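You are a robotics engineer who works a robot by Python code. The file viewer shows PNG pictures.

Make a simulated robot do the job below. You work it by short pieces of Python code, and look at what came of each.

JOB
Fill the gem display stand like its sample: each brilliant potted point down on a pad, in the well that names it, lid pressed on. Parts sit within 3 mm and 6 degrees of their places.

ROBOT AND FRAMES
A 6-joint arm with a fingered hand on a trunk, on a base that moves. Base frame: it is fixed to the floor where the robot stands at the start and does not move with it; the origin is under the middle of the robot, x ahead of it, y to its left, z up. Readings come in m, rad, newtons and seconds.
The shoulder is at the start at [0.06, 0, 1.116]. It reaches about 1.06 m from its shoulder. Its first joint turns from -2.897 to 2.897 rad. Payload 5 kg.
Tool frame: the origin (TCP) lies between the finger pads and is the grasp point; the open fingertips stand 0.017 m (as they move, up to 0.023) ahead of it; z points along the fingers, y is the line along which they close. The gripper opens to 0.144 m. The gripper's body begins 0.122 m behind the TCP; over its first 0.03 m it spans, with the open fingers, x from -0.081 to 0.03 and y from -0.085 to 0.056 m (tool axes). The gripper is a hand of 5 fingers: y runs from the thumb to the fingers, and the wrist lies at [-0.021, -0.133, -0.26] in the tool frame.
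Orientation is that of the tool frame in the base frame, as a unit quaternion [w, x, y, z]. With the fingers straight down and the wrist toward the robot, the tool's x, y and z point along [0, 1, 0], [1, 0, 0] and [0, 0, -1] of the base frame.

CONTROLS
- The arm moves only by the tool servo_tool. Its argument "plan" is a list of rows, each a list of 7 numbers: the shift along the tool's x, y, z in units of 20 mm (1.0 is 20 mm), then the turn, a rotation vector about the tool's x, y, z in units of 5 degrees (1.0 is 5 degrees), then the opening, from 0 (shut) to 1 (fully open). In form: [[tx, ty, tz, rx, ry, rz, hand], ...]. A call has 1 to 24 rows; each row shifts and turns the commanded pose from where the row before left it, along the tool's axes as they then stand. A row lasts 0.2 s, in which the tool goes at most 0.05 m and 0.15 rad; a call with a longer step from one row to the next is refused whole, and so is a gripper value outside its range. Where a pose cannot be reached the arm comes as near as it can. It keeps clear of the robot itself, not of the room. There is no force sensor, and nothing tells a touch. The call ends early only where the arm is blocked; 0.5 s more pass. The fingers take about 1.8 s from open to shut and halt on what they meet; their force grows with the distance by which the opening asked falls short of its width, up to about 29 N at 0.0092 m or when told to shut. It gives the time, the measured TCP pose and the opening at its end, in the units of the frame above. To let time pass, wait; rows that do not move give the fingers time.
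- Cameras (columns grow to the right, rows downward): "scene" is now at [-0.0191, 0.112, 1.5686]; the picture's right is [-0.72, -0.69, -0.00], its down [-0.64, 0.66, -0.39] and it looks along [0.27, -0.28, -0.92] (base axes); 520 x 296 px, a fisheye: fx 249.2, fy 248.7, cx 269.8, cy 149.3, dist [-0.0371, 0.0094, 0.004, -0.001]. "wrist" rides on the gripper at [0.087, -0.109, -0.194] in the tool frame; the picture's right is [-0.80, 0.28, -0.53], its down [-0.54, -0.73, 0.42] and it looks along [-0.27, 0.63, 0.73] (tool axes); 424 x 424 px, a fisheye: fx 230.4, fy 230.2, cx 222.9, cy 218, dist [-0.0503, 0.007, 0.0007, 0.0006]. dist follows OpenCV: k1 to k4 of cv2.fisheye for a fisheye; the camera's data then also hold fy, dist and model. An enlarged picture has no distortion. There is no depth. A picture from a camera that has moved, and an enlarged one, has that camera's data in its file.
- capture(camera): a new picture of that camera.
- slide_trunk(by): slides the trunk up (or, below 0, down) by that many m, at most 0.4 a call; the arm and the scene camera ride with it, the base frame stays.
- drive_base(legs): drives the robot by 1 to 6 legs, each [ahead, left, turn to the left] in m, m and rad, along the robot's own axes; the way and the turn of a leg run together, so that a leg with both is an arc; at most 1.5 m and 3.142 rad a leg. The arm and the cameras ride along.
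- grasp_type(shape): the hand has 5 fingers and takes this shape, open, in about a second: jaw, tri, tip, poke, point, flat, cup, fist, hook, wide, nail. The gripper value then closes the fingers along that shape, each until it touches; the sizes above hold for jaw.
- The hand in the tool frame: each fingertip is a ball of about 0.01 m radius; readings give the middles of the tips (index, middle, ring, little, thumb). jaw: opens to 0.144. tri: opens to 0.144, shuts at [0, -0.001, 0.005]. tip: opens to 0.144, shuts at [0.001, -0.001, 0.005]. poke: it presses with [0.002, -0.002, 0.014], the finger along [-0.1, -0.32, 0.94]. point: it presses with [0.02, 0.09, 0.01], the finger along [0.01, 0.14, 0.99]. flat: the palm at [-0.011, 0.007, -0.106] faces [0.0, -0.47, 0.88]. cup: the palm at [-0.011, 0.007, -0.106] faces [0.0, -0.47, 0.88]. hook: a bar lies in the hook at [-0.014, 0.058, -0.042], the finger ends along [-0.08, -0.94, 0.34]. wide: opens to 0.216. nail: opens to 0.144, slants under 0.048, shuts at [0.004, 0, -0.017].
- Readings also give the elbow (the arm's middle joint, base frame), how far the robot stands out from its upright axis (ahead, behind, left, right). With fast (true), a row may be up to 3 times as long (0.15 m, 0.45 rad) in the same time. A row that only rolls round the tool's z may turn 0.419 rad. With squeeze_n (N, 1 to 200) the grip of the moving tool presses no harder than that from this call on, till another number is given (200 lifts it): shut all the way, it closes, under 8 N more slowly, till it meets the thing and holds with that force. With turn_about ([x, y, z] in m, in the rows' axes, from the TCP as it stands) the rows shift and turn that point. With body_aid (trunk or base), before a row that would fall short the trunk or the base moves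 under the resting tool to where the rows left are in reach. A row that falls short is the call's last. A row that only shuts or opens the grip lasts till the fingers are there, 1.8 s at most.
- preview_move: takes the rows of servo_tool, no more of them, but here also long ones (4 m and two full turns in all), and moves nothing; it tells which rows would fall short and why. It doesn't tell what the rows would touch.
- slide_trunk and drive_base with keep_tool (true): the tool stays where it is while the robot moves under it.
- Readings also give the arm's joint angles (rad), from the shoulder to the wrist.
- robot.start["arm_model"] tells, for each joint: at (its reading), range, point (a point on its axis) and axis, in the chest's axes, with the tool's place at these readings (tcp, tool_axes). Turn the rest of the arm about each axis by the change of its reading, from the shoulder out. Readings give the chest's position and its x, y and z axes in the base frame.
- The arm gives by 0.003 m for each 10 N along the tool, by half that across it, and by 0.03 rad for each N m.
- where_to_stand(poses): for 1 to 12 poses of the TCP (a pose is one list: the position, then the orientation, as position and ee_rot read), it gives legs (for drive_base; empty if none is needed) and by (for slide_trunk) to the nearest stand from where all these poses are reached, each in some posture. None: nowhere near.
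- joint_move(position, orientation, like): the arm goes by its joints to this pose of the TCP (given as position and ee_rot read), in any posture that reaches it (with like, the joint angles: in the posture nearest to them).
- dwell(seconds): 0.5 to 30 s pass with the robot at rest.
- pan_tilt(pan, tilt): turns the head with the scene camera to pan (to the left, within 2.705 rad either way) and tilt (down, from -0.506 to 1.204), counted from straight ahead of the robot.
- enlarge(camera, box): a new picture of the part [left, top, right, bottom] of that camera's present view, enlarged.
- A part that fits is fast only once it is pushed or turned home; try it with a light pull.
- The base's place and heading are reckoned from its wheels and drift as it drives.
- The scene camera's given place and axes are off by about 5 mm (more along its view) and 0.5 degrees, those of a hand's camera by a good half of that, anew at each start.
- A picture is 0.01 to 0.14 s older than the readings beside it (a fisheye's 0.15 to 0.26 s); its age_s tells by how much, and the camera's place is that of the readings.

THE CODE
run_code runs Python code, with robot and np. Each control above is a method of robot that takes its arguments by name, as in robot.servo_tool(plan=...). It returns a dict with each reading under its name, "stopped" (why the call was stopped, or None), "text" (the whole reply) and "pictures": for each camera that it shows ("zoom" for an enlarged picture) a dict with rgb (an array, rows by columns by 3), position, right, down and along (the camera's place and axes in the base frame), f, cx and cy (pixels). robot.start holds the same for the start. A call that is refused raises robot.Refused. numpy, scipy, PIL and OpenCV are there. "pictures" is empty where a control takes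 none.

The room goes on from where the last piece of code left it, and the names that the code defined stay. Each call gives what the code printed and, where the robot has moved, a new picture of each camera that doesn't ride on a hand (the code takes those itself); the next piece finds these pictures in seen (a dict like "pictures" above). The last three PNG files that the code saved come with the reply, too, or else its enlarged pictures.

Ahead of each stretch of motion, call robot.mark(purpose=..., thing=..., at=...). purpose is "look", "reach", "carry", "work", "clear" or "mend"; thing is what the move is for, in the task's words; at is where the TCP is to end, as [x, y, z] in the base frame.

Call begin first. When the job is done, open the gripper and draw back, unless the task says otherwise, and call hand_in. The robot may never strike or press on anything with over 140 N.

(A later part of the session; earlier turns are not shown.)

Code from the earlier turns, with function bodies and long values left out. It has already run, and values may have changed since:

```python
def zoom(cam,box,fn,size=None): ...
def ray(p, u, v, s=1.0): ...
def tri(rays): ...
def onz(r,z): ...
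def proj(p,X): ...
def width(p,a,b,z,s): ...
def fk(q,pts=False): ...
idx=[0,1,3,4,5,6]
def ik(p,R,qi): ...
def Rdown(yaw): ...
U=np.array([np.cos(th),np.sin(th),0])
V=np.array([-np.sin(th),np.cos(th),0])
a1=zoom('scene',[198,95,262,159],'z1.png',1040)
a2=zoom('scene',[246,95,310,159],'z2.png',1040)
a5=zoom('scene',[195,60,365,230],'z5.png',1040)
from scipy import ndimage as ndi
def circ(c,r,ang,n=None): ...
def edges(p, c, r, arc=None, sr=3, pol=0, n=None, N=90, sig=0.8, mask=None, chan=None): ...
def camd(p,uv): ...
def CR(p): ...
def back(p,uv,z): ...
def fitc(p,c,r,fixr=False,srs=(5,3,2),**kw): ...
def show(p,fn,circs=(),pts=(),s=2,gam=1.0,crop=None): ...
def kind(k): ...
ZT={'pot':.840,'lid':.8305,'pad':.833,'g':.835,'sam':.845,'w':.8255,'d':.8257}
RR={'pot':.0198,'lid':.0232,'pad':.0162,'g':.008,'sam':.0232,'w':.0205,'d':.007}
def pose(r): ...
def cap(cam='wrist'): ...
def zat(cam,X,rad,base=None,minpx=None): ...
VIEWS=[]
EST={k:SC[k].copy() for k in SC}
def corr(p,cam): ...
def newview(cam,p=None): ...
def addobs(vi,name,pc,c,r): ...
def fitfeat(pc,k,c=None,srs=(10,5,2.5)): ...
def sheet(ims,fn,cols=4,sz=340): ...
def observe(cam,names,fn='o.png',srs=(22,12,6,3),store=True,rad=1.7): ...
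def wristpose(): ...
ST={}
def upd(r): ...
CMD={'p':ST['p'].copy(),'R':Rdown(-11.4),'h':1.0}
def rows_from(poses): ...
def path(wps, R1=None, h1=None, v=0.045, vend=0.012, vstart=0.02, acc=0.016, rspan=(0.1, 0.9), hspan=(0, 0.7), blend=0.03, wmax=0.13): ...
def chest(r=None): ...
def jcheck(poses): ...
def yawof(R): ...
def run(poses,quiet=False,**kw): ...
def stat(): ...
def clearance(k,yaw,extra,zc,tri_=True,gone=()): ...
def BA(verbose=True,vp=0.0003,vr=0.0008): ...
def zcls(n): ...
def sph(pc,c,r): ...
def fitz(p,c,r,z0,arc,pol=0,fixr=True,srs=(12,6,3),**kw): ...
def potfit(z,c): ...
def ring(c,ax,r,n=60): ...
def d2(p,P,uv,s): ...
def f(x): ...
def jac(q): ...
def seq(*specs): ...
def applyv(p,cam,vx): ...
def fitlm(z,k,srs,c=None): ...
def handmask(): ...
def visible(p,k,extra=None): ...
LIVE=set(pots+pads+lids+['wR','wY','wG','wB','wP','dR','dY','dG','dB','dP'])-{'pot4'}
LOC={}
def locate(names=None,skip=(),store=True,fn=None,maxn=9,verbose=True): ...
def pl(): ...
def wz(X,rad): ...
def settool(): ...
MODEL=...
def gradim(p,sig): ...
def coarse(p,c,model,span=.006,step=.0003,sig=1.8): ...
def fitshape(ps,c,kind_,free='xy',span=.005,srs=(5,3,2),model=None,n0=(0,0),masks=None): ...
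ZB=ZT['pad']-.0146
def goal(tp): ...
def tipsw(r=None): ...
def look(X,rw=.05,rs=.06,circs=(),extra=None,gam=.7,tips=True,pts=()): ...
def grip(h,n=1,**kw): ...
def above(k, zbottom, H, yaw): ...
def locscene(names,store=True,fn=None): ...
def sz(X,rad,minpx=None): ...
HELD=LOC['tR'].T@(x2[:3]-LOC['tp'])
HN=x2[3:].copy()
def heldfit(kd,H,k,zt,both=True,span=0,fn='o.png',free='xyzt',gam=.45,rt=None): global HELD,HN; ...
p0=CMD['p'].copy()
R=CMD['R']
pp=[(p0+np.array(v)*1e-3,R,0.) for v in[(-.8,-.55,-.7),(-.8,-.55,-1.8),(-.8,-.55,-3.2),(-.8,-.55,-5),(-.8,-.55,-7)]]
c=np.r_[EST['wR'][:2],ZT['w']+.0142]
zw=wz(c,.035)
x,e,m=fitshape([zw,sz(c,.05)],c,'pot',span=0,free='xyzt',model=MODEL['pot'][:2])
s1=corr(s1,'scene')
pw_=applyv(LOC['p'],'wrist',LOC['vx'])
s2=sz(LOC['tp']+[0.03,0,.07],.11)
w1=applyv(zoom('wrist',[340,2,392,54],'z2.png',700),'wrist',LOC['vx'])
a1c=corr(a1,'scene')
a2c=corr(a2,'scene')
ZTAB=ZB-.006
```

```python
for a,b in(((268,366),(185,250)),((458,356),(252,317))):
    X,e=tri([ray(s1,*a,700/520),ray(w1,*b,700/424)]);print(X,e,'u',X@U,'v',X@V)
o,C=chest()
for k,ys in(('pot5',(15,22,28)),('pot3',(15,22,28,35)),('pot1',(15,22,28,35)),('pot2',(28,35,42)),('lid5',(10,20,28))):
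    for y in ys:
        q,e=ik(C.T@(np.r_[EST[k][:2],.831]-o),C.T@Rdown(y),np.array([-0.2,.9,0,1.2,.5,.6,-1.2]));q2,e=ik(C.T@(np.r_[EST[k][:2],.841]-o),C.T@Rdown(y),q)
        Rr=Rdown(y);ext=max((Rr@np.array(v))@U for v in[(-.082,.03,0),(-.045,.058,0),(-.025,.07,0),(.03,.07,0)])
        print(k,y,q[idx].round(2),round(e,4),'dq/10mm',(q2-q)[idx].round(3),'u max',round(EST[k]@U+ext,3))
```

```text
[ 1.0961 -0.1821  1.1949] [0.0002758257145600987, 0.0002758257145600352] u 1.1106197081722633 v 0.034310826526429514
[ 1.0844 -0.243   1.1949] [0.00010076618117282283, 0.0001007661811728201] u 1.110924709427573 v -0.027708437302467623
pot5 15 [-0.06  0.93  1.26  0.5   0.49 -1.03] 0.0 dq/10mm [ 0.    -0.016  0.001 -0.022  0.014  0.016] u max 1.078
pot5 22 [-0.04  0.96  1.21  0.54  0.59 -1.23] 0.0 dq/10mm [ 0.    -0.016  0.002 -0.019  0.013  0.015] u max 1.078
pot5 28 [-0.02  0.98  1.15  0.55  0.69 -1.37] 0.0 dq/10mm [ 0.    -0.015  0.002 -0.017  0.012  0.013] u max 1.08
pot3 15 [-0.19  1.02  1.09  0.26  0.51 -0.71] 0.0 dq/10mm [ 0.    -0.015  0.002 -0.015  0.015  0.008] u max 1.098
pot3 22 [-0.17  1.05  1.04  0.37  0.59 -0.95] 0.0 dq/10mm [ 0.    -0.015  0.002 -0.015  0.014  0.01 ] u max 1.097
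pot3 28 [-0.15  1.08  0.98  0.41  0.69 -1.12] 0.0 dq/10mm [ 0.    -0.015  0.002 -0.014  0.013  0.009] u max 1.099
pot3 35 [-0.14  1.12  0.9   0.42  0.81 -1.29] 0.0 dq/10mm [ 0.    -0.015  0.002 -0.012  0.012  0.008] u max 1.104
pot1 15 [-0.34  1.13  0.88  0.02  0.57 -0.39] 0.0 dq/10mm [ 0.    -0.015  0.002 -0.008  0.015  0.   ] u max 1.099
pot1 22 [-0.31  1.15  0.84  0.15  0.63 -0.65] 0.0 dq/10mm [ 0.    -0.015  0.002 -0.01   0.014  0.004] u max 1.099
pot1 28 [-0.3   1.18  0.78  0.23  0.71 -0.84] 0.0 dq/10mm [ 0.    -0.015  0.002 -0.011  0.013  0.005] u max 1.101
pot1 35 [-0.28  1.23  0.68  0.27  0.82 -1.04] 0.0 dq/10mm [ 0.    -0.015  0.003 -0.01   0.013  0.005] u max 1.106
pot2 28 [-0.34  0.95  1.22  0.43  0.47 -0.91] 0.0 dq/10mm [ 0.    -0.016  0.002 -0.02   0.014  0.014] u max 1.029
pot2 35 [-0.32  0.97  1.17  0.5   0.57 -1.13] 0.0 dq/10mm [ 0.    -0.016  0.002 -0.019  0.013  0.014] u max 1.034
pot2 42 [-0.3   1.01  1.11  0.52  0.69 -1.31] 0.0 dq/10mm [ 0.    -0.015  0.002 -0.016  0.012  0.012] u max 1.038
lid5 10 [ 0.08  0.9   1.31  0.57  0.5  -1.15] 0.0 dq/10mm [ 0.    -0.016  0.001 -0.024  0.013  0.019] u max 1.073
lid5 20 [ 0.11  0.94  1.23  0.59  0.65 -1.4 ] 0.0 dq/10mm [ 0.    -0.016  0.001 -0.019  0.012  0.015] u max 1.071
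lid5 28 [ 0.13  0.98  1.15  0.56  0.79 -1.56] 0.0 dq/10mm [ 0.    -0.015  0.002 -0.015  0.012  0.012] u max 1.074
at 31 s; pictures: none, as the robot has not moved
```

```python
def ontoolx(r_,xx):
    o,d=r_;o=LOC['tR'].T@(o-LOC['tp']);d=LOC['tR'].T@d;return o+d*(xx-o[0])/d[0]
for n,uv,xx in(('PIP hub',(315,578),.024),('PIP outer',(281,548),.022),('DIP hub',(347,685),.023),('DIP outer',(317,660),.022),('MCP outer',(337,410),.018),('little knuckle',(745,187),-.07)):
    print(n,ontoolx(ray(s2,*uv,2),xx))
```

```text
PIP hub [ 0.024   0.0566 -0.0482]
PIP outer [ 0.022   0.0713 -0.043 ]
DIP hub [ 0.023   0.0475 -0.0153]
DIP outer [ 0.022   0.0596 -0.0115]
MCP outer [ 0.018   0.0543 -0.1053]
little knuckle [-0.07    0.0236 -0.1379]
at 31 s; pictures: none, as the robot has not moved
```

```python
POTS={'wR':x[:3].copy()}
OFF=np.array([1.0,1.0,2.0])*1e-3
def transit(g_,yaw,h=None,rise=.018,zt=.892,slow=.016,bias=(0,0),v=.04,first=.005):
    # slow straight rise, fast carry at height, slow straight descent to g_
    p0=CMD['p'].copy();p1=p0+[bias[0],bias[1],rise];p4=np.array(g_)+[0,0,slow]
    d=(p4-p1)*[1,1,0];L=np.linalg.norm(d);u=d/max(L,1e-6);k=min(.02,L*.15)
    zt=max(zt,p4[2]+.005,p1[2]+.005)
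    return seq(([p1],dict(v=.008,vstart=first,vend=.008,acc=.002)),
               ([np.r_[(p1+u*k)[:2],zt],np.r_[(p4-u*k*.5)[:2],zt],p4],dict(R1=Rdown(yaw),h1=h,v=v,vstart=.013,vend=.009,acc=.009,blend=.035,rspan=(.1,.85),hspan=(.15,.7))),
               ([g_],dict(v=.007,vstart=.007,vend=.004,acc=.002)))
GR={'pot':(np.array([-.0005,-.002,0]),.0208),}
def grasp_pose(k,yaw):
    off,dz=GR[kind(k)];return np.r_[EST[k][:2],ZB+dz]-Rdown(yaw)@off
def tohover(k,yaw,h,dz=.026,**kw):
    tg=grasp_pose(k,yaw);robot.mark(purpose='reach',thing={'pot':'pot','pad':'pad','lid':'lid'}.get(kind(k),'brilliant'),at=tg.tolist())
    pp=transit(goal(tg)+[0,0,dz],yaw,h,**kw);jcheck(pp);print(len(pp),'rows');run(pp);locate()
    z=wz(EST[k],.034);x,e,m=fitshape(z,EST[k],kind(k),span=.002);print(k,'moved',((x[:3]-EST[k])*1e3).round(2),round(m,3),'hand off',((LOC['tp']-tg)*1e3).round(1))
    EST[k+'_']=x[:3].copy();LIVE.discard(k)
    return look(EST[k],circs=[(x[:3],RR[kind(k)])])
zz=tohover('pot5',22,.38)
```

```text
ik err 0.0 min|J6| 0.45 max step 0.15 end [-0.04  0.92  0.    1.2   0.5   0.63 -1.2 ]
19 rows
t 35.5 pos [ 0.9413 -0.4279  0.8566] err mm [1.7 1.9 2. ] rot err deg [ 0.03  0.25 -0.14] w 0.0544 J [-0.04, 0.922, 0.0, 1.197, 0.485, 0.628, -1.18] chest z 1.1154
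  tips [[0.0125, 0.0367, 0.0056], [-0.0129, 0.0379, 0.0048], [-0.0342, -0.0099, -0.0789], [-0.051, -0.0106, -0.088], [0.0, -0.0384, 0.0039]]
lm {'pad4': 0.07, 'pad5': 0.01, 'lid3': 0.26, 'pad2': 0.02, 'pot3': 0.12, 'lid2': 0.18, 'pot1': 0.13, 'pot2': 0.16} bad ['lid4']
true-read mm [-0.24 -1.58 -0.71] true-cmd mm [1.49 0.34 1.26] rot true-cmd [-0.02  0.01 -0.34] true [ 0.9411 -0.4295  0.8559]
pot5 moved [-0.05 -0.04  0.  ] 0.074 hand off [ 0.5 -0.7 25.3]
at 35 s; pictures: scene, o.png
```

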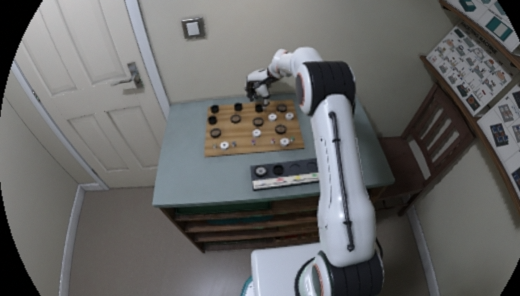

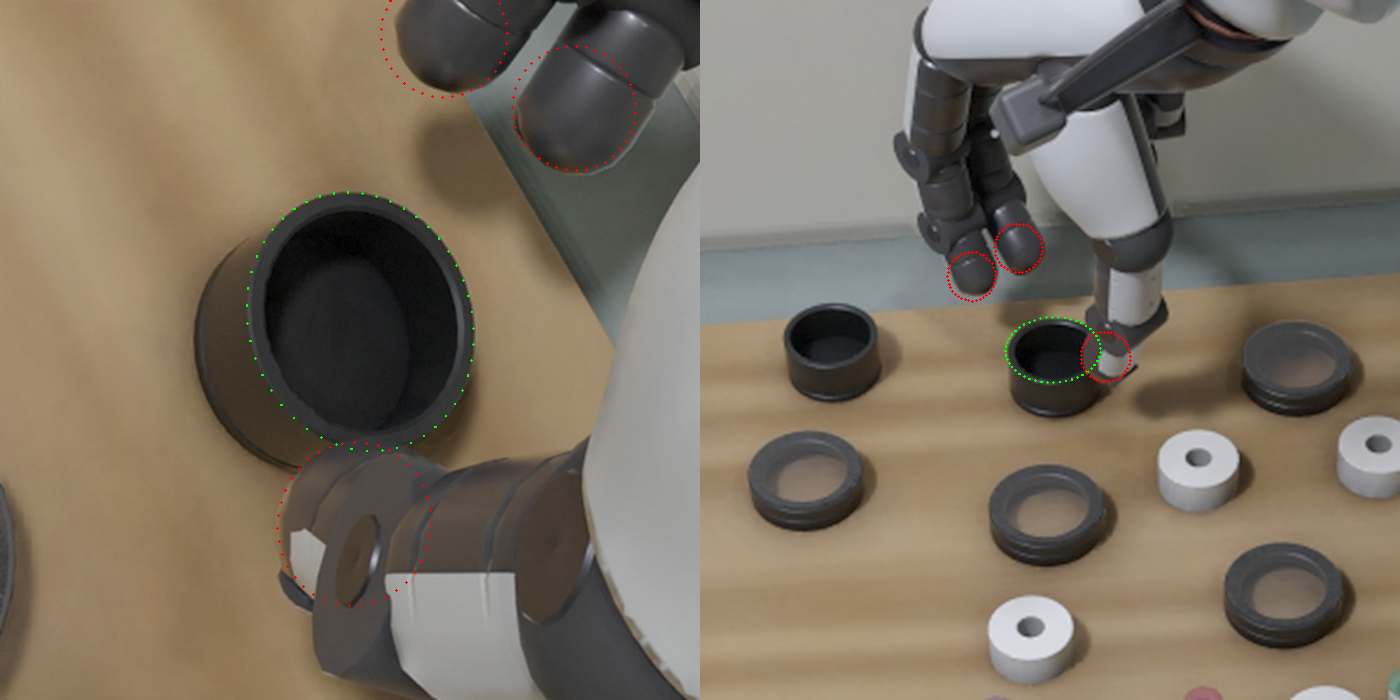

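```python
HH={'pot':.0209,'pad':.0146,'lid':.0115}
def descend_grip(k,yaw,sq=6,v=.005,show_=False):
    global HELD,HN
    tg=grasp_pose(k,yaw);g_=CMD['p']+(tg-LOC['tp'])
    pp=path([np.r_[g_[:2],CMD['p'][2]-.004],g_],v=v,vstart=.004,vend=.003,acc=.002,blend=.002)
    pp+=[pp[-1],(pp[-1][0],pp[-1][1],0.)]
    run(pp,squeeze_n=sq);locate(skip=(k,))
    z=wz(EST[k],.034);x,e,m=fitshape(z,EST[k],kind(k),span=.004)
    HELD=LOC['tR'].T@(x[:3]-LOC['tp']);HN=np.zeros(2);print(k,'shift',((x[:3]-EST[k])*1e3).round(2),round(m,3),'in tool',(HELD*1e3).round(2))
    if show_:show(z,'z1.png',pts=e[0],gam=.6,s=1.6)
    return x,m
SLM=['pad1','pad2','dR','dY','dG','dB','dP','lid1','lid2']
def toplace(k,kd,tgt,zt,yaw,gap=.005,final=-.0055,**kw):
    H=HH[kd];tg=np.r_[EST[tgt][:2],zt+gap+H]-Rdown(yaw)@HELD
    robot.mark(purpose='carry',thing=k,at=(tg+[0,0,final-gap]).tolist())
    pp=transit(goal(tg),yaw,**kw);jcheck(pp);print(len(pp),'rows');run(pp);locate();locscene([s for s in SLM if s in LIVE],store=False)
x,m=descend_grip('pot5',22,show_=True)
assert m<.2 and 0.02<ST['r']['gripper_width']<.04
toplace('pot','pot','wY',ZT['w'],22,rise=.024,zt=.897)
d,x=heldfit('pot',.0209,'wY',ZT['w'],span=.002)
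```

```text
t 38.4 pos [ 0.9411 -0.4272  0.8305] err mm [2.  2.  1.1] rot err deg [ 0.03  0.25 -0.14] w 0.0345 J [-0.04, 0.958, 0.0, 1.199, 0.534, 0.592, -1.215] chest z 1.1153
  tips [[0.0117, 0.0261, 0.0043], [-0.0119, 0.0251, 0.0061], [-0.0356, -0.0097, -0.0806], [-0.0509, -0.011, -0.0901], [0.0005, -0.0291, 0.0045]]
lm {'pad4': 0.05, 'lid3': 0.16, 'pad5': 0.02, 'pad2': 0.02, 'pot3': 0.09, 'lid2': 0.2, 'pot1': 0.1, 'pot2': 0.05, 'lid1': 0.03} bad []
true-read mm [ 0.25 -1.14  0.35] true-cmd mm [2.26 0.82 1.49] rot true-cmd [ 0.    0.08 -0.34] true [ 0.9414 -0.4283  0.8309]
pot5 shift [1.02 0.56 0.  ] 0.087 in tool [-0.53 -1.74  0.63]
Traceback (most recent call last):
  File "code41", line 19, in <module>
    toplace('pot','pot','wY',ZT['w'],22,rise=.024,zt=.897)
    ~~~~~~~^^^^^^^^^^^^^^^^^^^^^^^^^^^^^^^^^^^^^^^^^^^^^^^
TypeError: toplace() got multiple values for argument 'zt'
at 38 s; pictures: scene, z1.png
```

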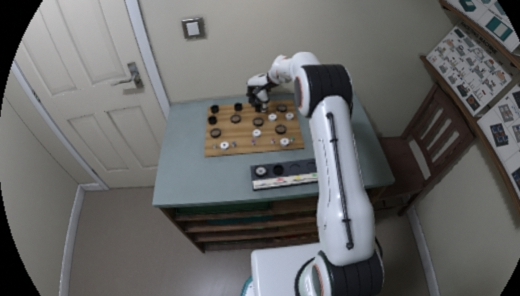

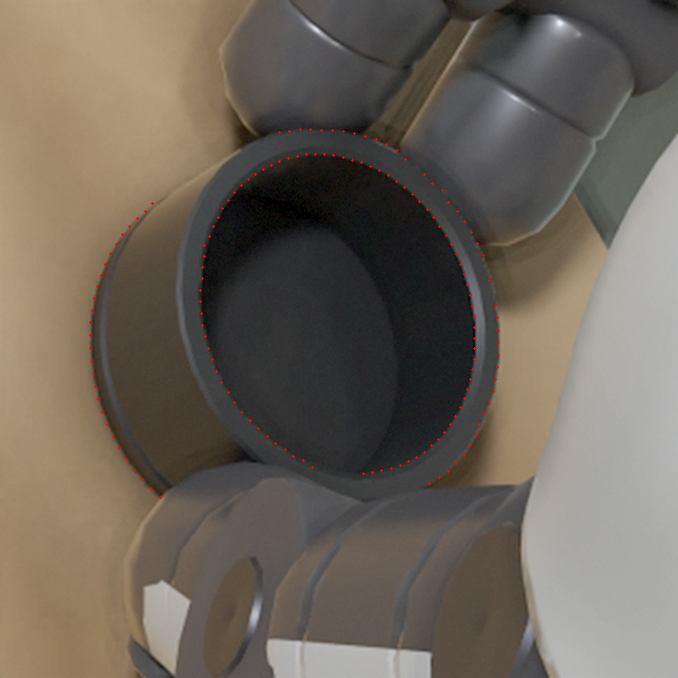

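```python
def toplace(k,kd,tgt,ztop,yaw,gap=.005,final=-.0055,**kw):
    H=HH[kd];tg=np.r_[EST[tgt][:2],ztop+gap+H]-Rdown(yaw)@HELD
    robot.mark(purpose='carry',thing=k,at=(tg+[0,0,final-gap]).tolist())
    pp=transit(goal(tg),yaw,**kw);jcheck(pp);print(len(pp),'rows');run(pp);locate();locscene([s for s in SLM if s in LIVE],store=False)
LIVE-={'wR','wY'}
toplace('pot','pot','wY',ZT['w'],22,rise=.024,zt=.897)
d,x=heldfit('pot',.0209,'wY',ZT['w'],span=.002)
```

```text
ik err 0.0 min|J6| 0.51 max step 0.16 end [ 0.25  0.25  0.    2.41  1.41  0.54 -2.4 ]
20 rows
t 42.8 pos [ 0.5918 -0.4695  0.8442] err mm [0.2 1.4 1.5] rot err deg [ 0.03  0.25 -0.14] w 0.0329 J [0.236, 0.248, 0.0, 2.405, 1.408, 0.527, -2.377] chest z 1.1163
  tips [[0.0122, 0.0254, 0.0048], [-0.0119, 0.0251, 0.0061], [-0.035, -0.0073, -0.0904], [-0.0522, -0.0085, -0.0981], [0.0005, -0.0291, 0.0045]]
lm {'dY': 0.06, 'dR': 0.09, 'wB': 0.07, 'dG': 0.04, 'wP': 0.05, 'pad2': 0.06, 'dB': 0.08, 'pad1': 0.04, 'dP': 0.09} bad []
true-read mm [ 0.42 -0.33  0.68] true-cmd mm [0.63 1.04 2.2 ] rot true-cmd [ 0.    0.09 -0.32] true [ 0.5922 -0.4698  0.8449]
scene lm {'pad1': 0.13, 'pad2': 0.11, 'dR': 0.07, 'dY': 0.06, 'dG': 0.07, 'dB': 0.16, 'dP': 0.01, 'lid1': 0.07, 'lid2': 0.05}
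held in tool [-0.43  0.    1.07] tilt [-0.1 -0.5] m 0.093 | bottom to target [1.39 0.76 4.77] top [1.2  0.79]
at 43 s; pictures: scene, o.png
```

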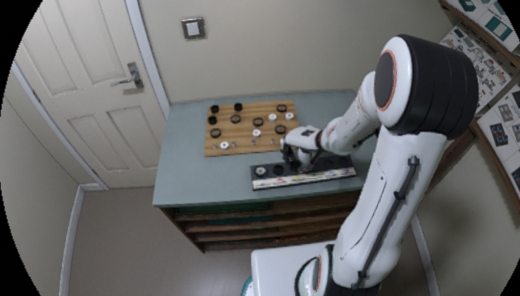

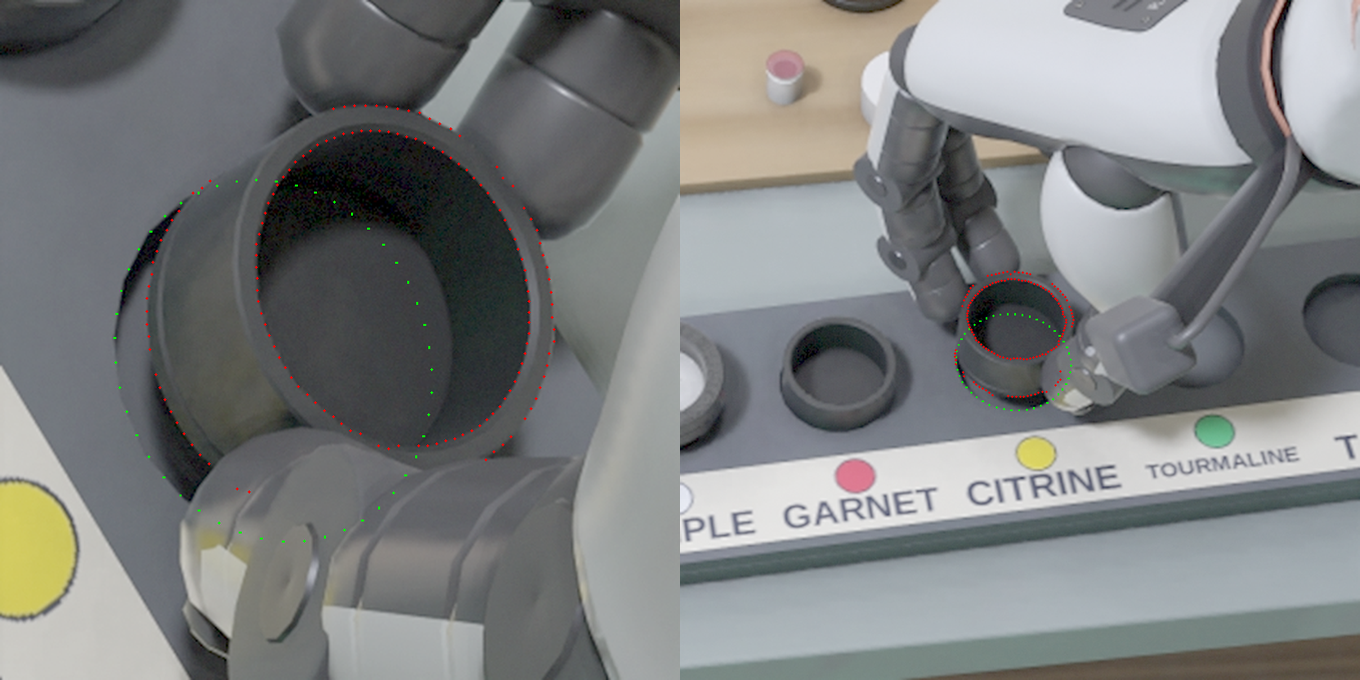

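```python
c=LOC['tp']+LOC['tR']@HELD
z=zat('wrist',c,.035);print(z['position']-LOC['p']['position'],z['along']-LOC['p']['along'])
zw=wz(c-[0,0,.01],.035);zs=sz(c-[0,0,.01],.05)
for ps,fr in(([zw],'xy'),([zw],'xyz'),([zw],'xyzt'),([zs],'xy'),([zw,zs],'xyz'),([zw,zs],'xyzt')):
    x,e,m=fitshape(ps,c,'pot',span=0,free=fr);print(len(ps),fr,'tool',(LOC['tR'].T@(x[:3]-LOC['tp'])*1e3).round(2),'to well',((x[:2]-EST['wY'][:2])*1e3).round(2),np.degrees(x[3:]).round(1),round(m,3))
print(np.degrees(LOC['vx'][:3]),LOC['vx'][3:]*1e3)
for v in VIEWS[-8:]:print(v['cam'],np.degrees(v['vx'][:3]).round(2),(v['vx'][3:]*1e3).round(2))
```

```text
[0. 0. 0.] [0. 0. 0.]
1 xy tool [-0.5   0.05  1.07] to well [1.27 0.74] [0. 0.] 0.065
1 xyz tool [-0.49  0.04  1.05] to well [1.26 0.74] [0. 0.] 0.064
1 xyzt tool [-0.49  0.02  1.12] to well [1.25 0.74] [-0.1 -0.5] 0.072
1 xy tool [-0.77  0.01  1.07] to well [1.34 0.47] [0. 0.] 0.076
2 xyz tool [-0.4  -0.13  0.77] to well [1.07 0.76] [0. 0.] 0.086
2 xyzt tool [-0.44 -0.11  0.87] to well [1.1  0.74] [ 0.  -0.4] 0.085
[-0.01   -0.0682 -0.002 ] [ 0.1846 -0.977  -0.1026]
scene [-0.   -0.01 -0.01] [-0.2  -0.06 -0.24]
wrist [-0.07 -0.01  0.07] [-0.1  -0.21  0.85]
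scene [ 0.   -0.01 -0.01] [-0.22 -0.13 -0.11]
wrist [-0.06 -0.02  0.04] [-0.73 -0.24  1.14]
wrist [-0.08 -0.01 -0.01] [ 0.58  1.07 -0.48]
wrist [-0.02 -0.   -0.04] [-0.18  0.06 -0.24]
wrist [-0.01 -0.07 -0.  ] [ 0.18 -0.98 -0.1 ]
scene [ 0.01 -0.02  0.  ] [-0.15 -0.06 -0.28]
at 43 s; pictures: 309_zoom.png, 310_zoom.png, 311_zoom.png
```

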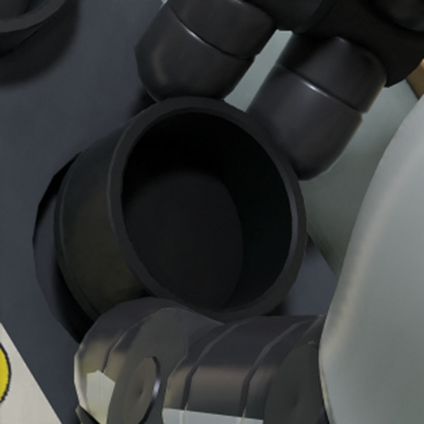

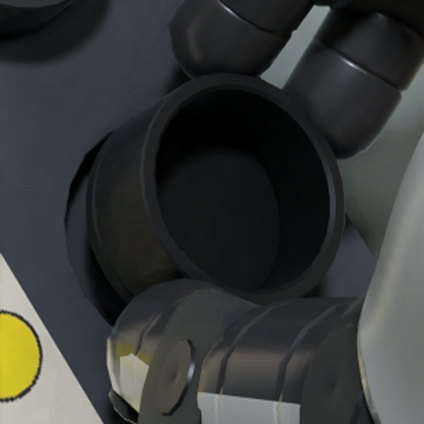

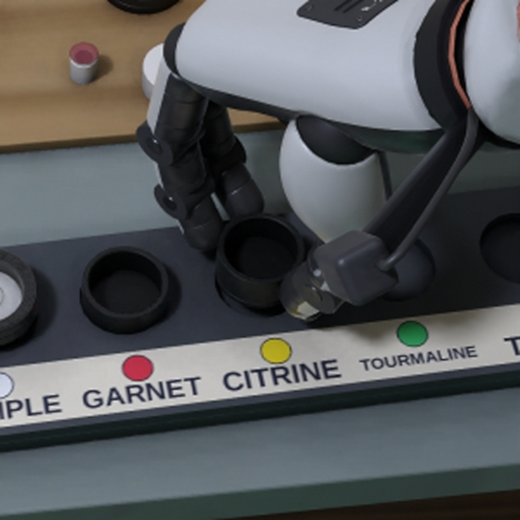

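```python
def insert(d,depth,extra=(0,0),step=.002):
    p0=CMD['p'].copy();R=CMD['R'];lat=np.array([-d[0]+extra[0],-d[1]+extra[1],0]);tot=d[2]+depth;h=CMD['h']
    zs=[min(.0015,d[2]*.35)]
    while zs[-1]<tot-1e-6:
        near=d[2]-.002<zs[-1]<d[2]+.001
        zs.append(min(tot,zs[-1]+(.0014 if near else step)))
    if len(zs)>1 and zs[-1]-zs[-2]<.0005: zs.pop(-2)
    return run([(p0+lat-[0,0,z_],R,h) for z_ in zs])
insert(np.array([.00127,.00072,.00477]),.0055,extra=(-.0003,0))
locate();locscene([s for s in SLM if s in LIVE],store=False)
d,x=heldfit('pot',.0209,'wY',ZT['w'])
```

```text
t 44.3 pos [ 0.5921 -0.4707  0.8348] err mm [2.1 0.9 2.4] rot err deg [ 0.06  0.1  -0.4 ] w 0.033 J [0.239, 0.278, 0.0, 2.403, 1.463, 0.529, -2.44] chest z 1.1163
  tips [[0.0122, 0.0254, 0.0048], [-0.0119, 0.0251, 0.0061], [-0.035, -0.0073, -0.0904], [-0.0522, -0.0085, -0.0981], [0.0005, -0.0291, 0.0045]]
lm {'dY': 0.04, 'dR': 0.05, 'dG': 0.02, 'wB': 0.08, 'wP': 0.08, 'pad2': 0.1, 'dB': 0.09, 'pad1': 0.06, 'dP': 0.15} bad []
true-read mm [-1.5  -0.3   0.67] true-cmd mm [0.57 0.58 3.06] rot true-cmd [ 0.02  0.1  -0.37] true [ 0.5906 -0.471   0.8355]
scene lm {'pad1': 0.14, 'pad2': 0.11, 'dR': 0.05, 'dY': 0.05, 'dG': 0.07, 'dB': 0.16, 'dP': 0.02, 'lid1': 0.07, 'lid2': 0.07}
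held in tool [-0.16 -0.49  0.27] tilt [ 0.1 -0. ] m 0.077 | bottom to target [-0.97 -0.26 -3.85] top [-0.98 -0.31]
at 44 s; pictures: scene, o.png
```

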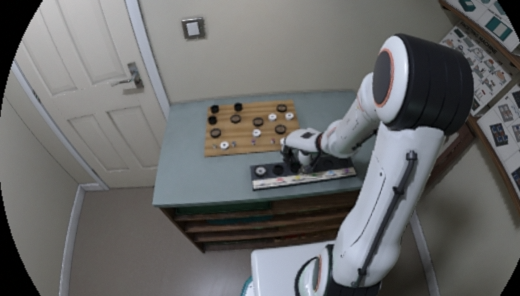

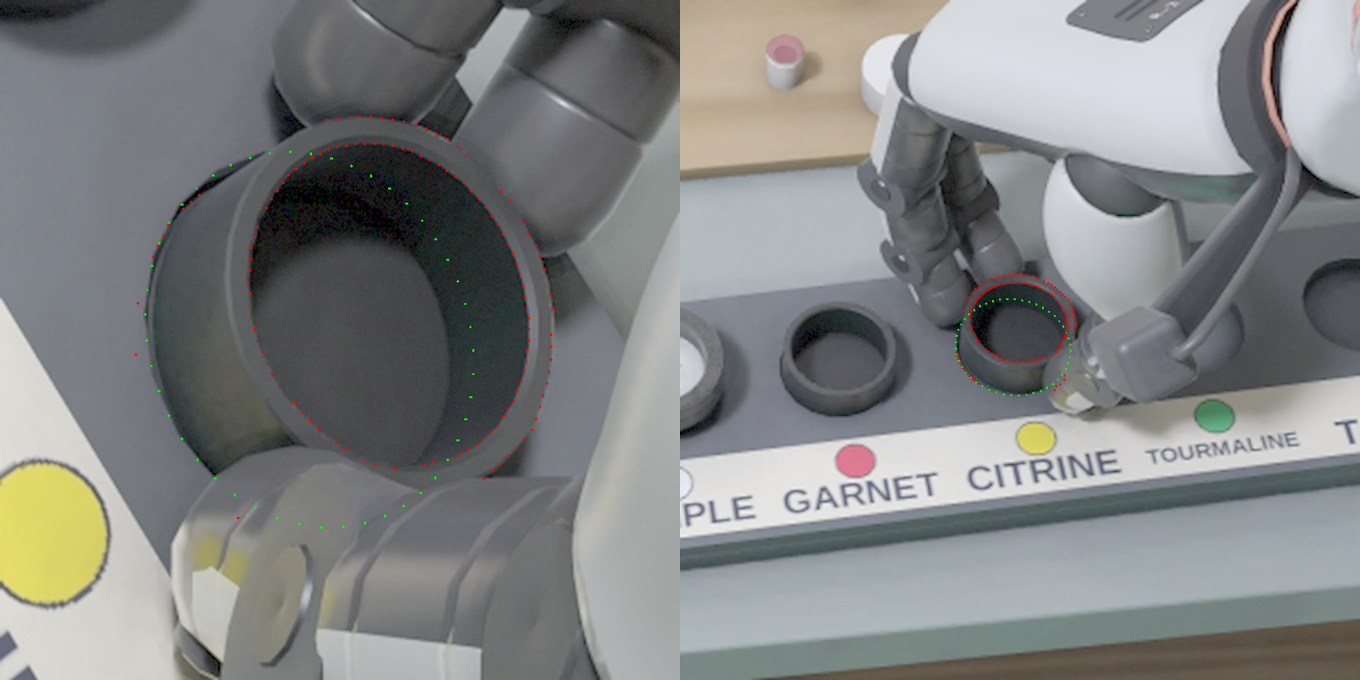

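```python
def release(thing,h,dz=0.):
    robot.mark(purpose='clear',thing=thing,at=(CMD['p']+[0,0,.02]).tolist())
    pp=[(CMD['p']-[0,0,dz],CMD['R'],CMD['h'])] if dz else []
    run(pp+[(CMD['p']-[0,0,dz],CMD['R'],h)],quiet=True);locate(verbose=False);locscene([s for s in SLM if s in LIVE],store=False)
def potcheck(w):
    c=np.r_[EST[w][:2],ZT['w']+.0137];zw=wz(c,.035);zs=sz(c,.05);x,e,m=fitshape([zw,zs],c,'pot',span=0,free='xyzt',model=MODEL['pot'][:2],srs=(8,4,2))
    print('seated',w,((x[:3]-EST[w])*1e3).round(2),np.degrees(x[3:]).round(1),round(m,3));POTS[w]=x[:3].copy()
    sheet([show(p,None,pts=ee,gam=.5,s=1.2) for p,ee in zip([zw,zs],e)],'o2.png',2,500)
    return abs(x[2]-c[2])<.0015 and np.abs(x[3:]).max()<.05
release('pot',.35,dz=.001)
assert potcheck('wY')
zz=tohover('pot3',22,.38)
```

```text
scene lm {'pad1': 0.12, 'pad2': 0.1, 'dR': 0.04, 'dY': 0.03, 'dG': 0.04, 'dB': 0.02, 'dP': 0.05, 'lid1': 0.08, 'lid2': 0.06}
seated wY [-0.24 -0.43 13.69] [ 0.5 -0.6] 0.065
ik err 0.0 min|J6| 0.45 max step 0.15 end [-0.17  1.02  0.    1.03  0.33  0.63 -0.93]
21 rows
t 50.5 pos [ 0.9784 -0.34    0.8562] err mm [1.5 2.1 1.6] rot err deg [ 0.06  0.09 -0.24] w 0.054 J [-0.173, 1.012, 0.0, 1.03, 0.316, 0.634, -0.911] chest z 1.1163
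  tips [[0.0125, 0.0373, 0.0053], [-0.0115, 0.0367, 0.0064], [-0.0351, -0.0103, -0.0785], [-0.0521, -0.0113, -0.0859], [-0.0011, -0.0379, 0.0039]]
lm {'pot1': 0.05, 'pot2': 0.11, 'lid1': 0.06, 'lid5': 0.02} bad ['lid2', 'lid3']
true-read mm [-0.17 -0.73  1.23] true-cmd mm [1.35 1.38 2.8 ] rot true-cmd [-0.05  0.   -0.3 ] true [ 0.9782 -0.3407  0.8574]
pot3 moved [-0.02  0.07  0.  ] 0.08 hand off [ 0.3  0.4 26.8]
at 51 s; pictures: scene, o2.png, o.png
```

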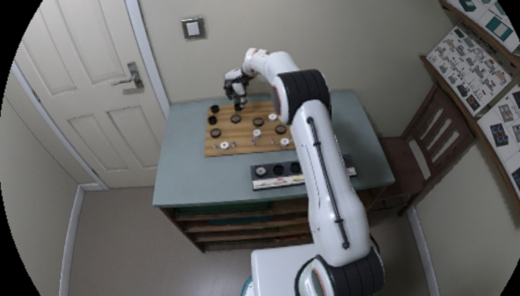

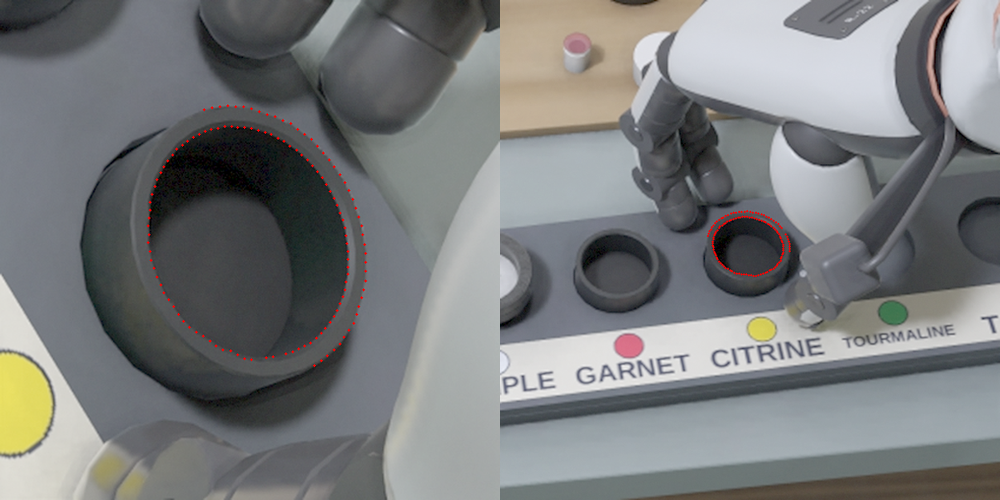

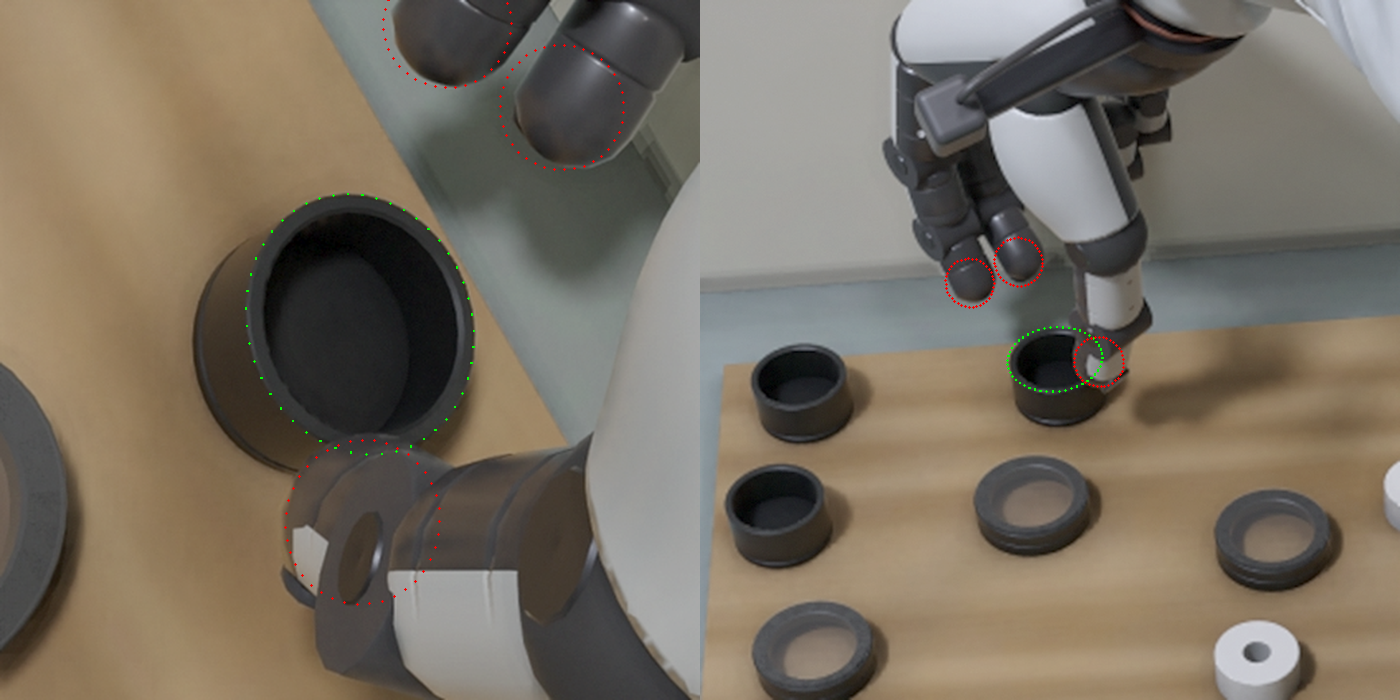

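```python
x,m=descend_grip('pot3',22)
assert m<.2 and 0.02<ST['r']['gripper_width']<.04
HELD+=[0,.0013,0];LIVE-={'wG'}
toplace('pot','pot','wG',ZT['w'],22,rise=.024,zt=.897)
d,x=heldfit('pot',.0209,'wG',ZT['w'],span=.002)
```

```text
t 53.6 pos [ 0.9777 -0.3412  0.8298] err mm [1.2 1.3 2. ] rot err deg [ 0.13  0.19 -0.24] w 0.0317 J [-0.171, 1.051, 0.0, 1.03, 0.36, 0.593, -0.939] chest z 1.1163
  tips [[0.0119, 0.0262, 0.0054], [-0.0121, 0.0251, 0.006], [-0.0346, -0.0101, -0.0808], [-0.051, -0.0127, -0.0899], [-0.0003, -0.0286, 0.0034]]
lm {'pot1': 0.03, 'lid3': 0.05, 'pot2': 0.11, 'lid1': 0.09} bad ['lid2']
true-read mm [ 0.45 -0.68 -0.  ] true-cmd mm [1.62 0.61 1.96] rot true-cmd [-0.01  0.01 -0.33] true [ 0.9782 -0.3419  0.8298]
pot3 shift [1.49 0.52 0.  ] 0.068 in tool [ 0.24 -0.39 -0.43]
ik err 0.0 min|J6| 0.5 max step 0.16 end [ 0.42  0.3   0.    2.34  1.21  0.63 -2.4 ]
23 rows
t 59.1 pos [ 0.5794 -0.5321  0.842 ] err mm [0.1 3.7 0.4] rot err deg [ 0.13  0.19 -0.24] w 0.0322 J [0.407, 0.293, 0.0, 2.342, 1.218, 0.621, -2.384] chest z 1.1141
  tips [[0.0123, 0.0262, 0.004], [-0.0131, 0.024, 0.0053], [-0.0356, -0.0053, -0.0936], [-0.0536, -0.0072, -0.0998], [0.0, -0.0279, 0.0042]]
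lm {'dG': 0.03, 'dY': 0.05, 'dB': 0.14, 'wP': 0.02, 'dR': 0.04, 'dP': 0.07, 'pad2': 0.06, 'pad1': 0.07, 'lid3': 0.15} bad []
true-read mm [ 0.08 -2.85  1.21] true-cmd mm [0.18 0.89 1.6 ] rot true-cmd [-0.03  0.05 -0.37] true [ 0.5795 -0.5349  0.8432]
scene lm {'pad1': 0.13, 'pad2': 0.11, 'dR': 0.06, 'dY': 0.04, 'dG': 0.04, 'dB': 0.03, 'dP': 0.06, 'lid1': 0.11, 'lid2': 0.04}
held in tool [ 0.36 -0.24 -1.29] tilt [ 0.8 -0.2] m 0.079 | bottom to target [-1.84 -0.12  5.46] top [-1.92 -0.43]
at 59 s; pictures: scene, o.png
```

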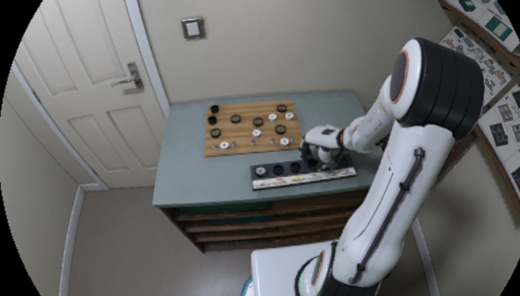

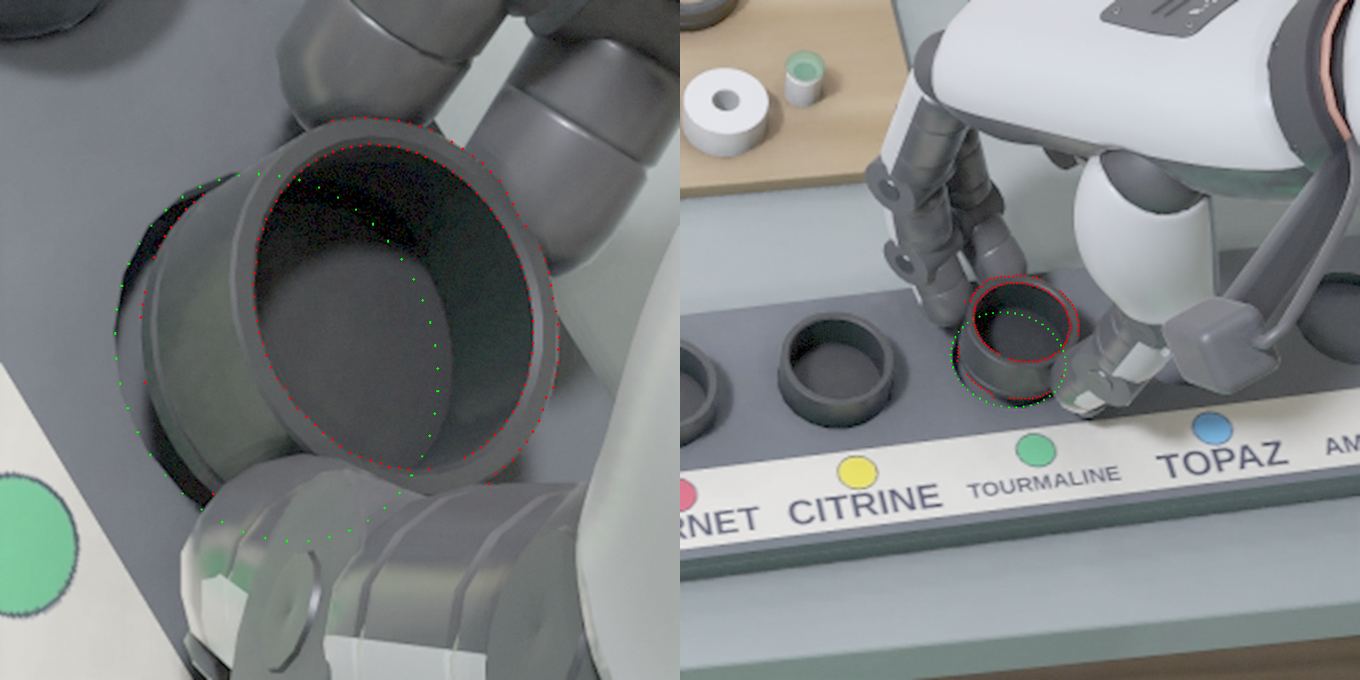

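```python
insert(d,.0045)
locate();locscene([s for s in SLM if s in LIVE],store=False)
sv=MODEL['pot'];MODEL['potin']=sv[:2];RR['potin']=RR['pot']
d,x=heldfit('potin',.0209,'wG',ZT['w'])
```

```text
t 60.8 pos [ 0.5815 -0.5336  0.8352] err mm [0.4 2.1 3.5] rot err deg [ 0.06  0.09 -0.24] w 0.0335 J [0.403, 0.319, 0.0, 2.337, 1.26, 0.616, -2.428] chest z 1.1142
  tips [[0.0123, 0.0262, 0.004], [-0.0119, 0.0239, 0.0045], [-0.0356, -0.0053, -0.0936], [-0.0536, -0.0072, -0.0998], [-0.0005, -0.029, 0.0038]]
lm {'dG': 0.05, 'dY': 0.03, 'dB': 0.09, 'wP': 0.01, 'dR': 0.03, 'dP': 0.16, 'pad2': 0.03, 'pad4': 0.09, 'pad1': 0.08} bad []
true-read mm [-0.4  -0.05 -1.  ] true-cmd mm [-0.03  2.06  2.54] rot true-cmd [-0.02 -0.03 -0.33] true [ 0.5811 -0.5337  0.8342]
scene lm {'pad1': 0.13, 'pad2': 0.1, 'dR': 0.02, 'dY': 0.03, 'dG': 0.04, 'dB': 0.02, 'dP': 0.05, 'lid1': 0.08, 'lid2': 0.06}
held in tool [ 1.17 -0.5  -1.87] tilt [-4.5 -7.9] m 0.058 | bottom to target [ 2.01 -0.11 -2.72] top [-0.84  1.53]
at 61 s; pictures: scene, o.png
```

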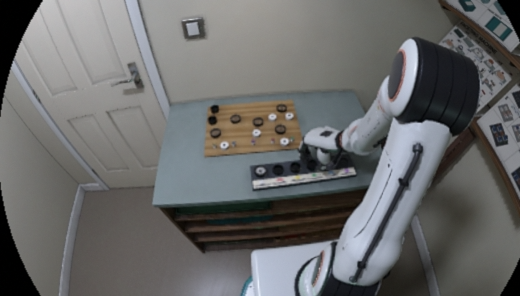

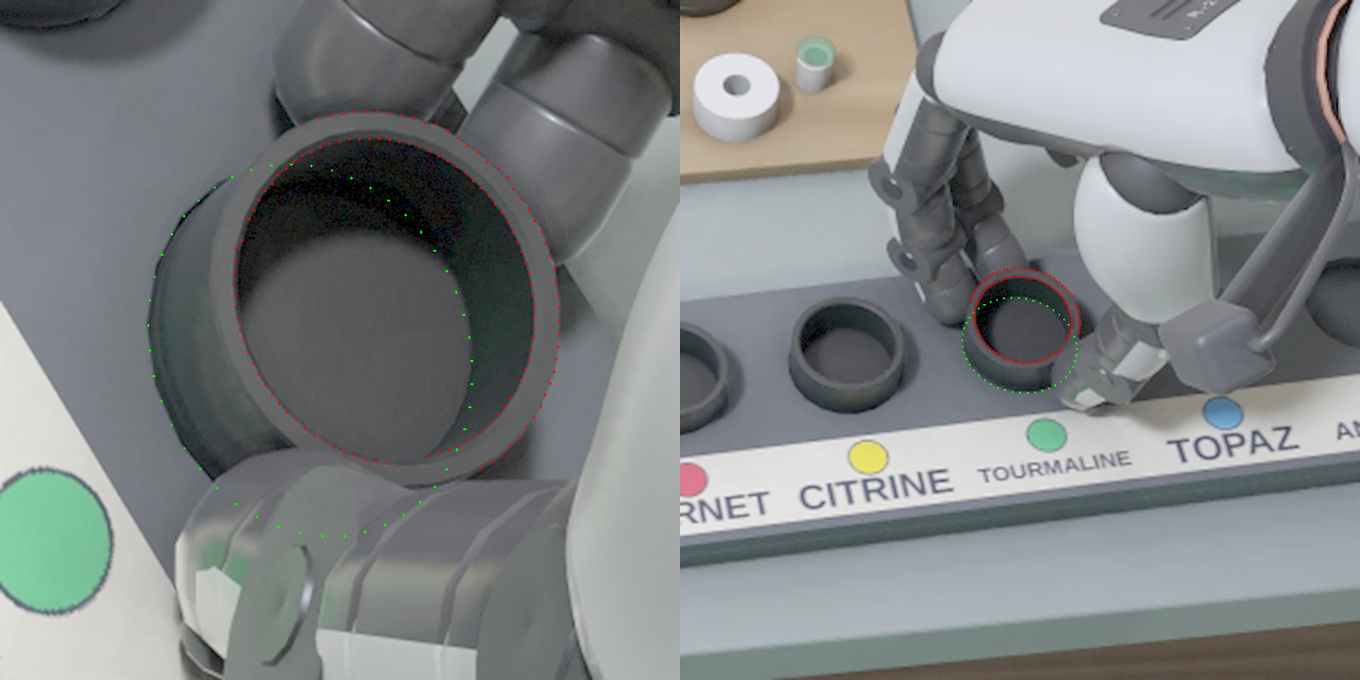

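```python
robot.mark(purpose='mend',thing='pot',at=(LOC['tp']+[-.002,.0004,0]).tolist())
p0=CMD['p'].copy();R=CMD['R']
run([(p0+np.array(v)*1e-3,R,0.) for v in[(-1.1,.2,.5),(-2.3,.4,.5),(-2.3,.4,-.3)]])
locate();locscene([s for s in SLM if s in LIVE],store=False)
d,x=heldfit('potin',.0209,'wG',ZT['w'])
```

```text
t 61.6 pos [ 0.5803 -0.5323  0.8345] err mm [1.5 3.  3.1] rot err deg [ 0.13  0.19 -0.24] w 0.0337 J [0.405, 0.318, 0.0, 2.34, 1.257, 0.616, -2.424] chest z 1.1142
  tips [[0.0123, 0.0262, 0.004], [-0.012, 0.0246, 0.0056], [-0.0356, -0.0053, -0.0936], [-0.0536, -0.0072, -0.0998], [0.0, -0.0282, 0.004]]
lm {'dG': 0.03, 'dY': 0.04, 'dB': 0.11, 'wP': 0.06, 'dR': 0.03, 'dP': 0.08, 'pad2': 0.07, 'pad4': 0.02, 'pad1': 0.05} bad []
true-read mm [-0.98 -1.7  -0.41] true-cmd mm [0.49 1.31 2.73] rot true-cmd [-0.01  0.05 -0.33] true [ 0.5793 -0.534   0.8341]
scene lm {'pad1': 0.14, 'pad2': 0.11, 'dR': 0.05, 'dY': 0.06, 'dG': 0.07, 'dB': 0.09, 'dP': 0.03, 'lid1': 0.08, 'lid2': 0.05}
held in tool [ 1.13 -0.05 -1.91] tilt [-2.3 -5.1] m 0.062 | bottom to target [-0.32  0.45 -2.95] top [-2.19  1.3 ]
at 62 s; pictures: scene, o.png
```

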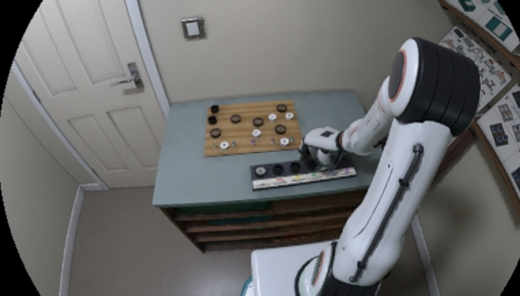

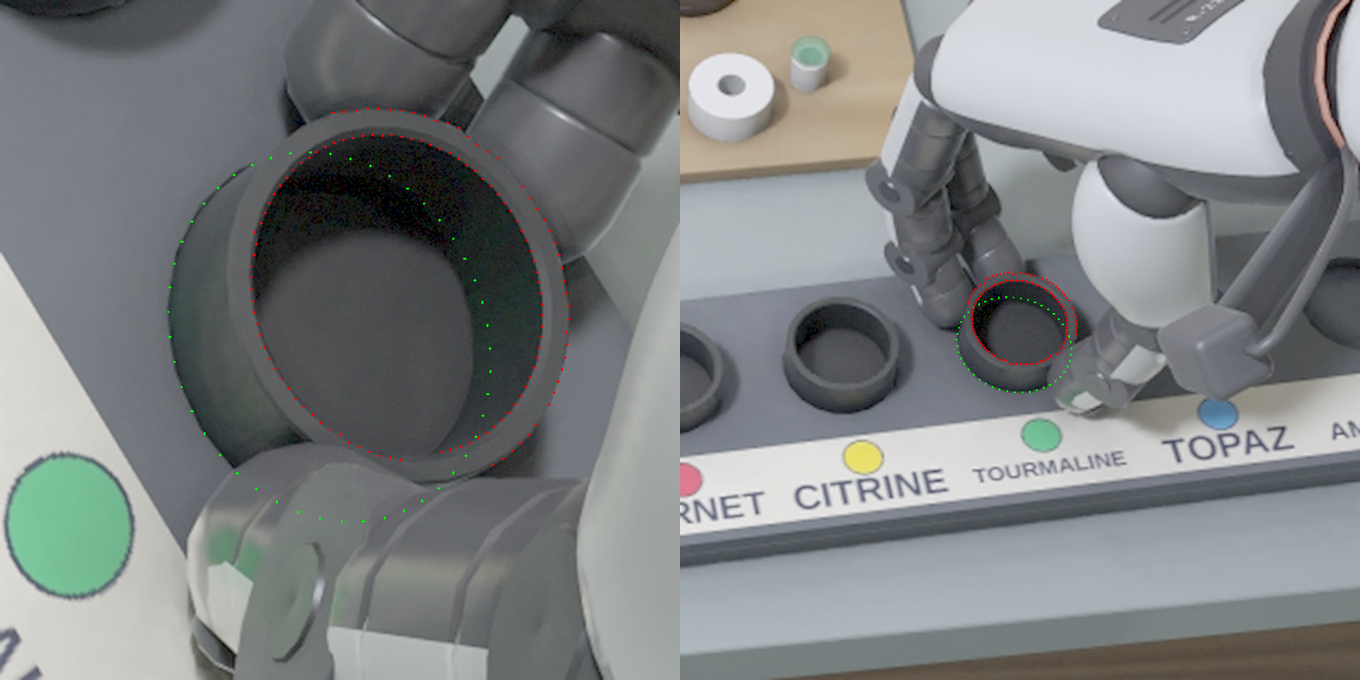

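```python
release('pot',.35);print(potcheck('wG'))
def edges(p,c,r,arc=None,sr=3,pol=0,n=None,N=90,sig=0.8,mask=None,chan=None):
    a0=np.arctan2(*(p['position'][:2]-np.array(c[:2]))[::-1])
    arcs=[(0,360)] if arc is None else (arc if isinstance(arc[0],(tuple,list)) else [arc])
    ang=np.concatenate([np.radians(np.arange(a,b,360/N)) for a,b in arcs])+a0
    uv=proj(p,circ(c,r,ang,n));t=proj(p,circ(c,r,ang+1e-3,n))-uv;t/=np.linalg.norm(t,axis=1)[:,None]
    nr=np.stack([t[:,1],-t[:,0]],1);nr*=np.sign(np.sum(nr*(uv-proj(p,c)),1))[:,None]
    key='_f%g_%g'%(sig,EG)
    if key not in p: p[key]=ndi.gaussian_filter(255*(p['rgb']/255.)**EG,(sig,sig,0))
    im=p[key];s=np.arange(-sr,sr+.01,0.25);H,W=im.shape[:2]
    ok=(uv[:,0]>sr+2)&(uv[:,0]<W-sr-2)&(uv[:,1]>sr+2)&(uv[:,1]<H-sr-2)
    if mask is not None: ok&=np.array([mask(q) for q in uv])
    uv,nr,t=uv[ok],nr[ok],t[ok]
    if not len(uv):return np.zeros((0,2))
    def prof(o):
        X=uv[:,None,None]+(s[None,:,None,None]+o)*nr[:,None,None]+np.array([-1.5,0,1.5])[None,None,:,None]*t[:,None,None]
        return np.stack([ndi.map_coordinates(im[...,k],[X[...,1],X[...,0]],order=1).mean(2) for k in range(3)],2)
    d=prof(.5)-prof(-.5)
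    G=d@np.array(chan,float) if chan is not None else (np.linalg.norm(d,axis=2) if pol==0 else pol*d.sum(2)/1.7)
    out=[]
    for q,m,g in zip(uv,nr,G):
        i=np.argmax(g)
        if 0<i<len(s)-1 and g[i]>1.5:
            den=g[i-1]-2*g[i]+g[i+1];o=0.5*(g[i-1]-g[i+1])/den if den<0 else 0
            out.append(q+(s[i]+o*.25)*m)
    return np.array(out).reshape(-1,2)
for w in('wY','wG'):
  c=POTS[w].copy();c[2]=ZT['w']+.0137
  for rep in range(2):
    zw=wz(c,.03 if rep else .035)
    for EG in(.5,1.0,1.5):
        co,ro,e,m=fitc(zw,c,.0199,arc=(95,265),srs=(4,2));ci_,ri,e,m2=fitc(zw,c,.01695,pol=1,srs=(4,2))
        x,e,m3=fitshape([zw],c,'pot',span=0,free='xyz',model=MODEL['pot'][:2])
        print(w,EG,'OD',round(ro*2e3,2),'ID',round(ri*2e3,2),round(m2,3),'fit',((x[:3]-EST[w])*1e3).round(2),round(m3,3))
EG=.5
```

```text
scene lm {'pad1': 0.13, 'pad2': 0.1, 'dR': 0.05, 'dY': 0.04, 'dG': 0.04, 'dB': 0.01, 'dP': 0.05, 'lid1': 0.06, 'lid2': 0.04}
seated wG [-0.73  0.55 13.55] [ 0.5 -0.7] 0.073
True
wY 0.5 OD 39.98 ID 33.97 0.061 fit [-0.28 -0.13 14.69] 0.097
wY 1.0 OD 39.99 ID 34.06 0.057 fit [-0.54 -0.16 15.05] 0.079
wY 1.5 OD 40.0 ID 34.12 0.055 fit [-0.7  -0.18 15.28] 0.062
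wY 0.5 OD 39.8 ID 33.99 0.052 fit [-0.29 -0.13 14.72] 0.079
wY 1.0 OD 39.82 ID 34.06 0.048 fit [-0.54 -0.15 15.08] 0.071
wY 1.5 OD 39.88 ID 34.13 0.052 fit [-0.71 -0.18 15.32] 0.063
wG 0.5 OD 39.92 ID 33.85 0.042 fit [-0.78  0.62 13.73] 0.078
wG 1.0 OD 39.88 ID 33.98 0.058 fit [-1.4   0.88 14.6 ] 0.078
wG 1.5 OD 39.85 ID 34.09 0.05 fit [-1.75  1.01 15.13] 0.077
wG 0.5 OD 39.89 ID 33.83 0.031 fit [-0.64  0.57 13.57] 0.069
wG 1.0 OD 39.86 ID 33.91 0.041 fit [-0.94  0.69 14.  ] 0.075
wG 1.5 OD 39.82 ID 34.01 0.05 fit [-1.43  0.87 14.68] 0.07
at 63 s; pictures: scene, o2.png
```

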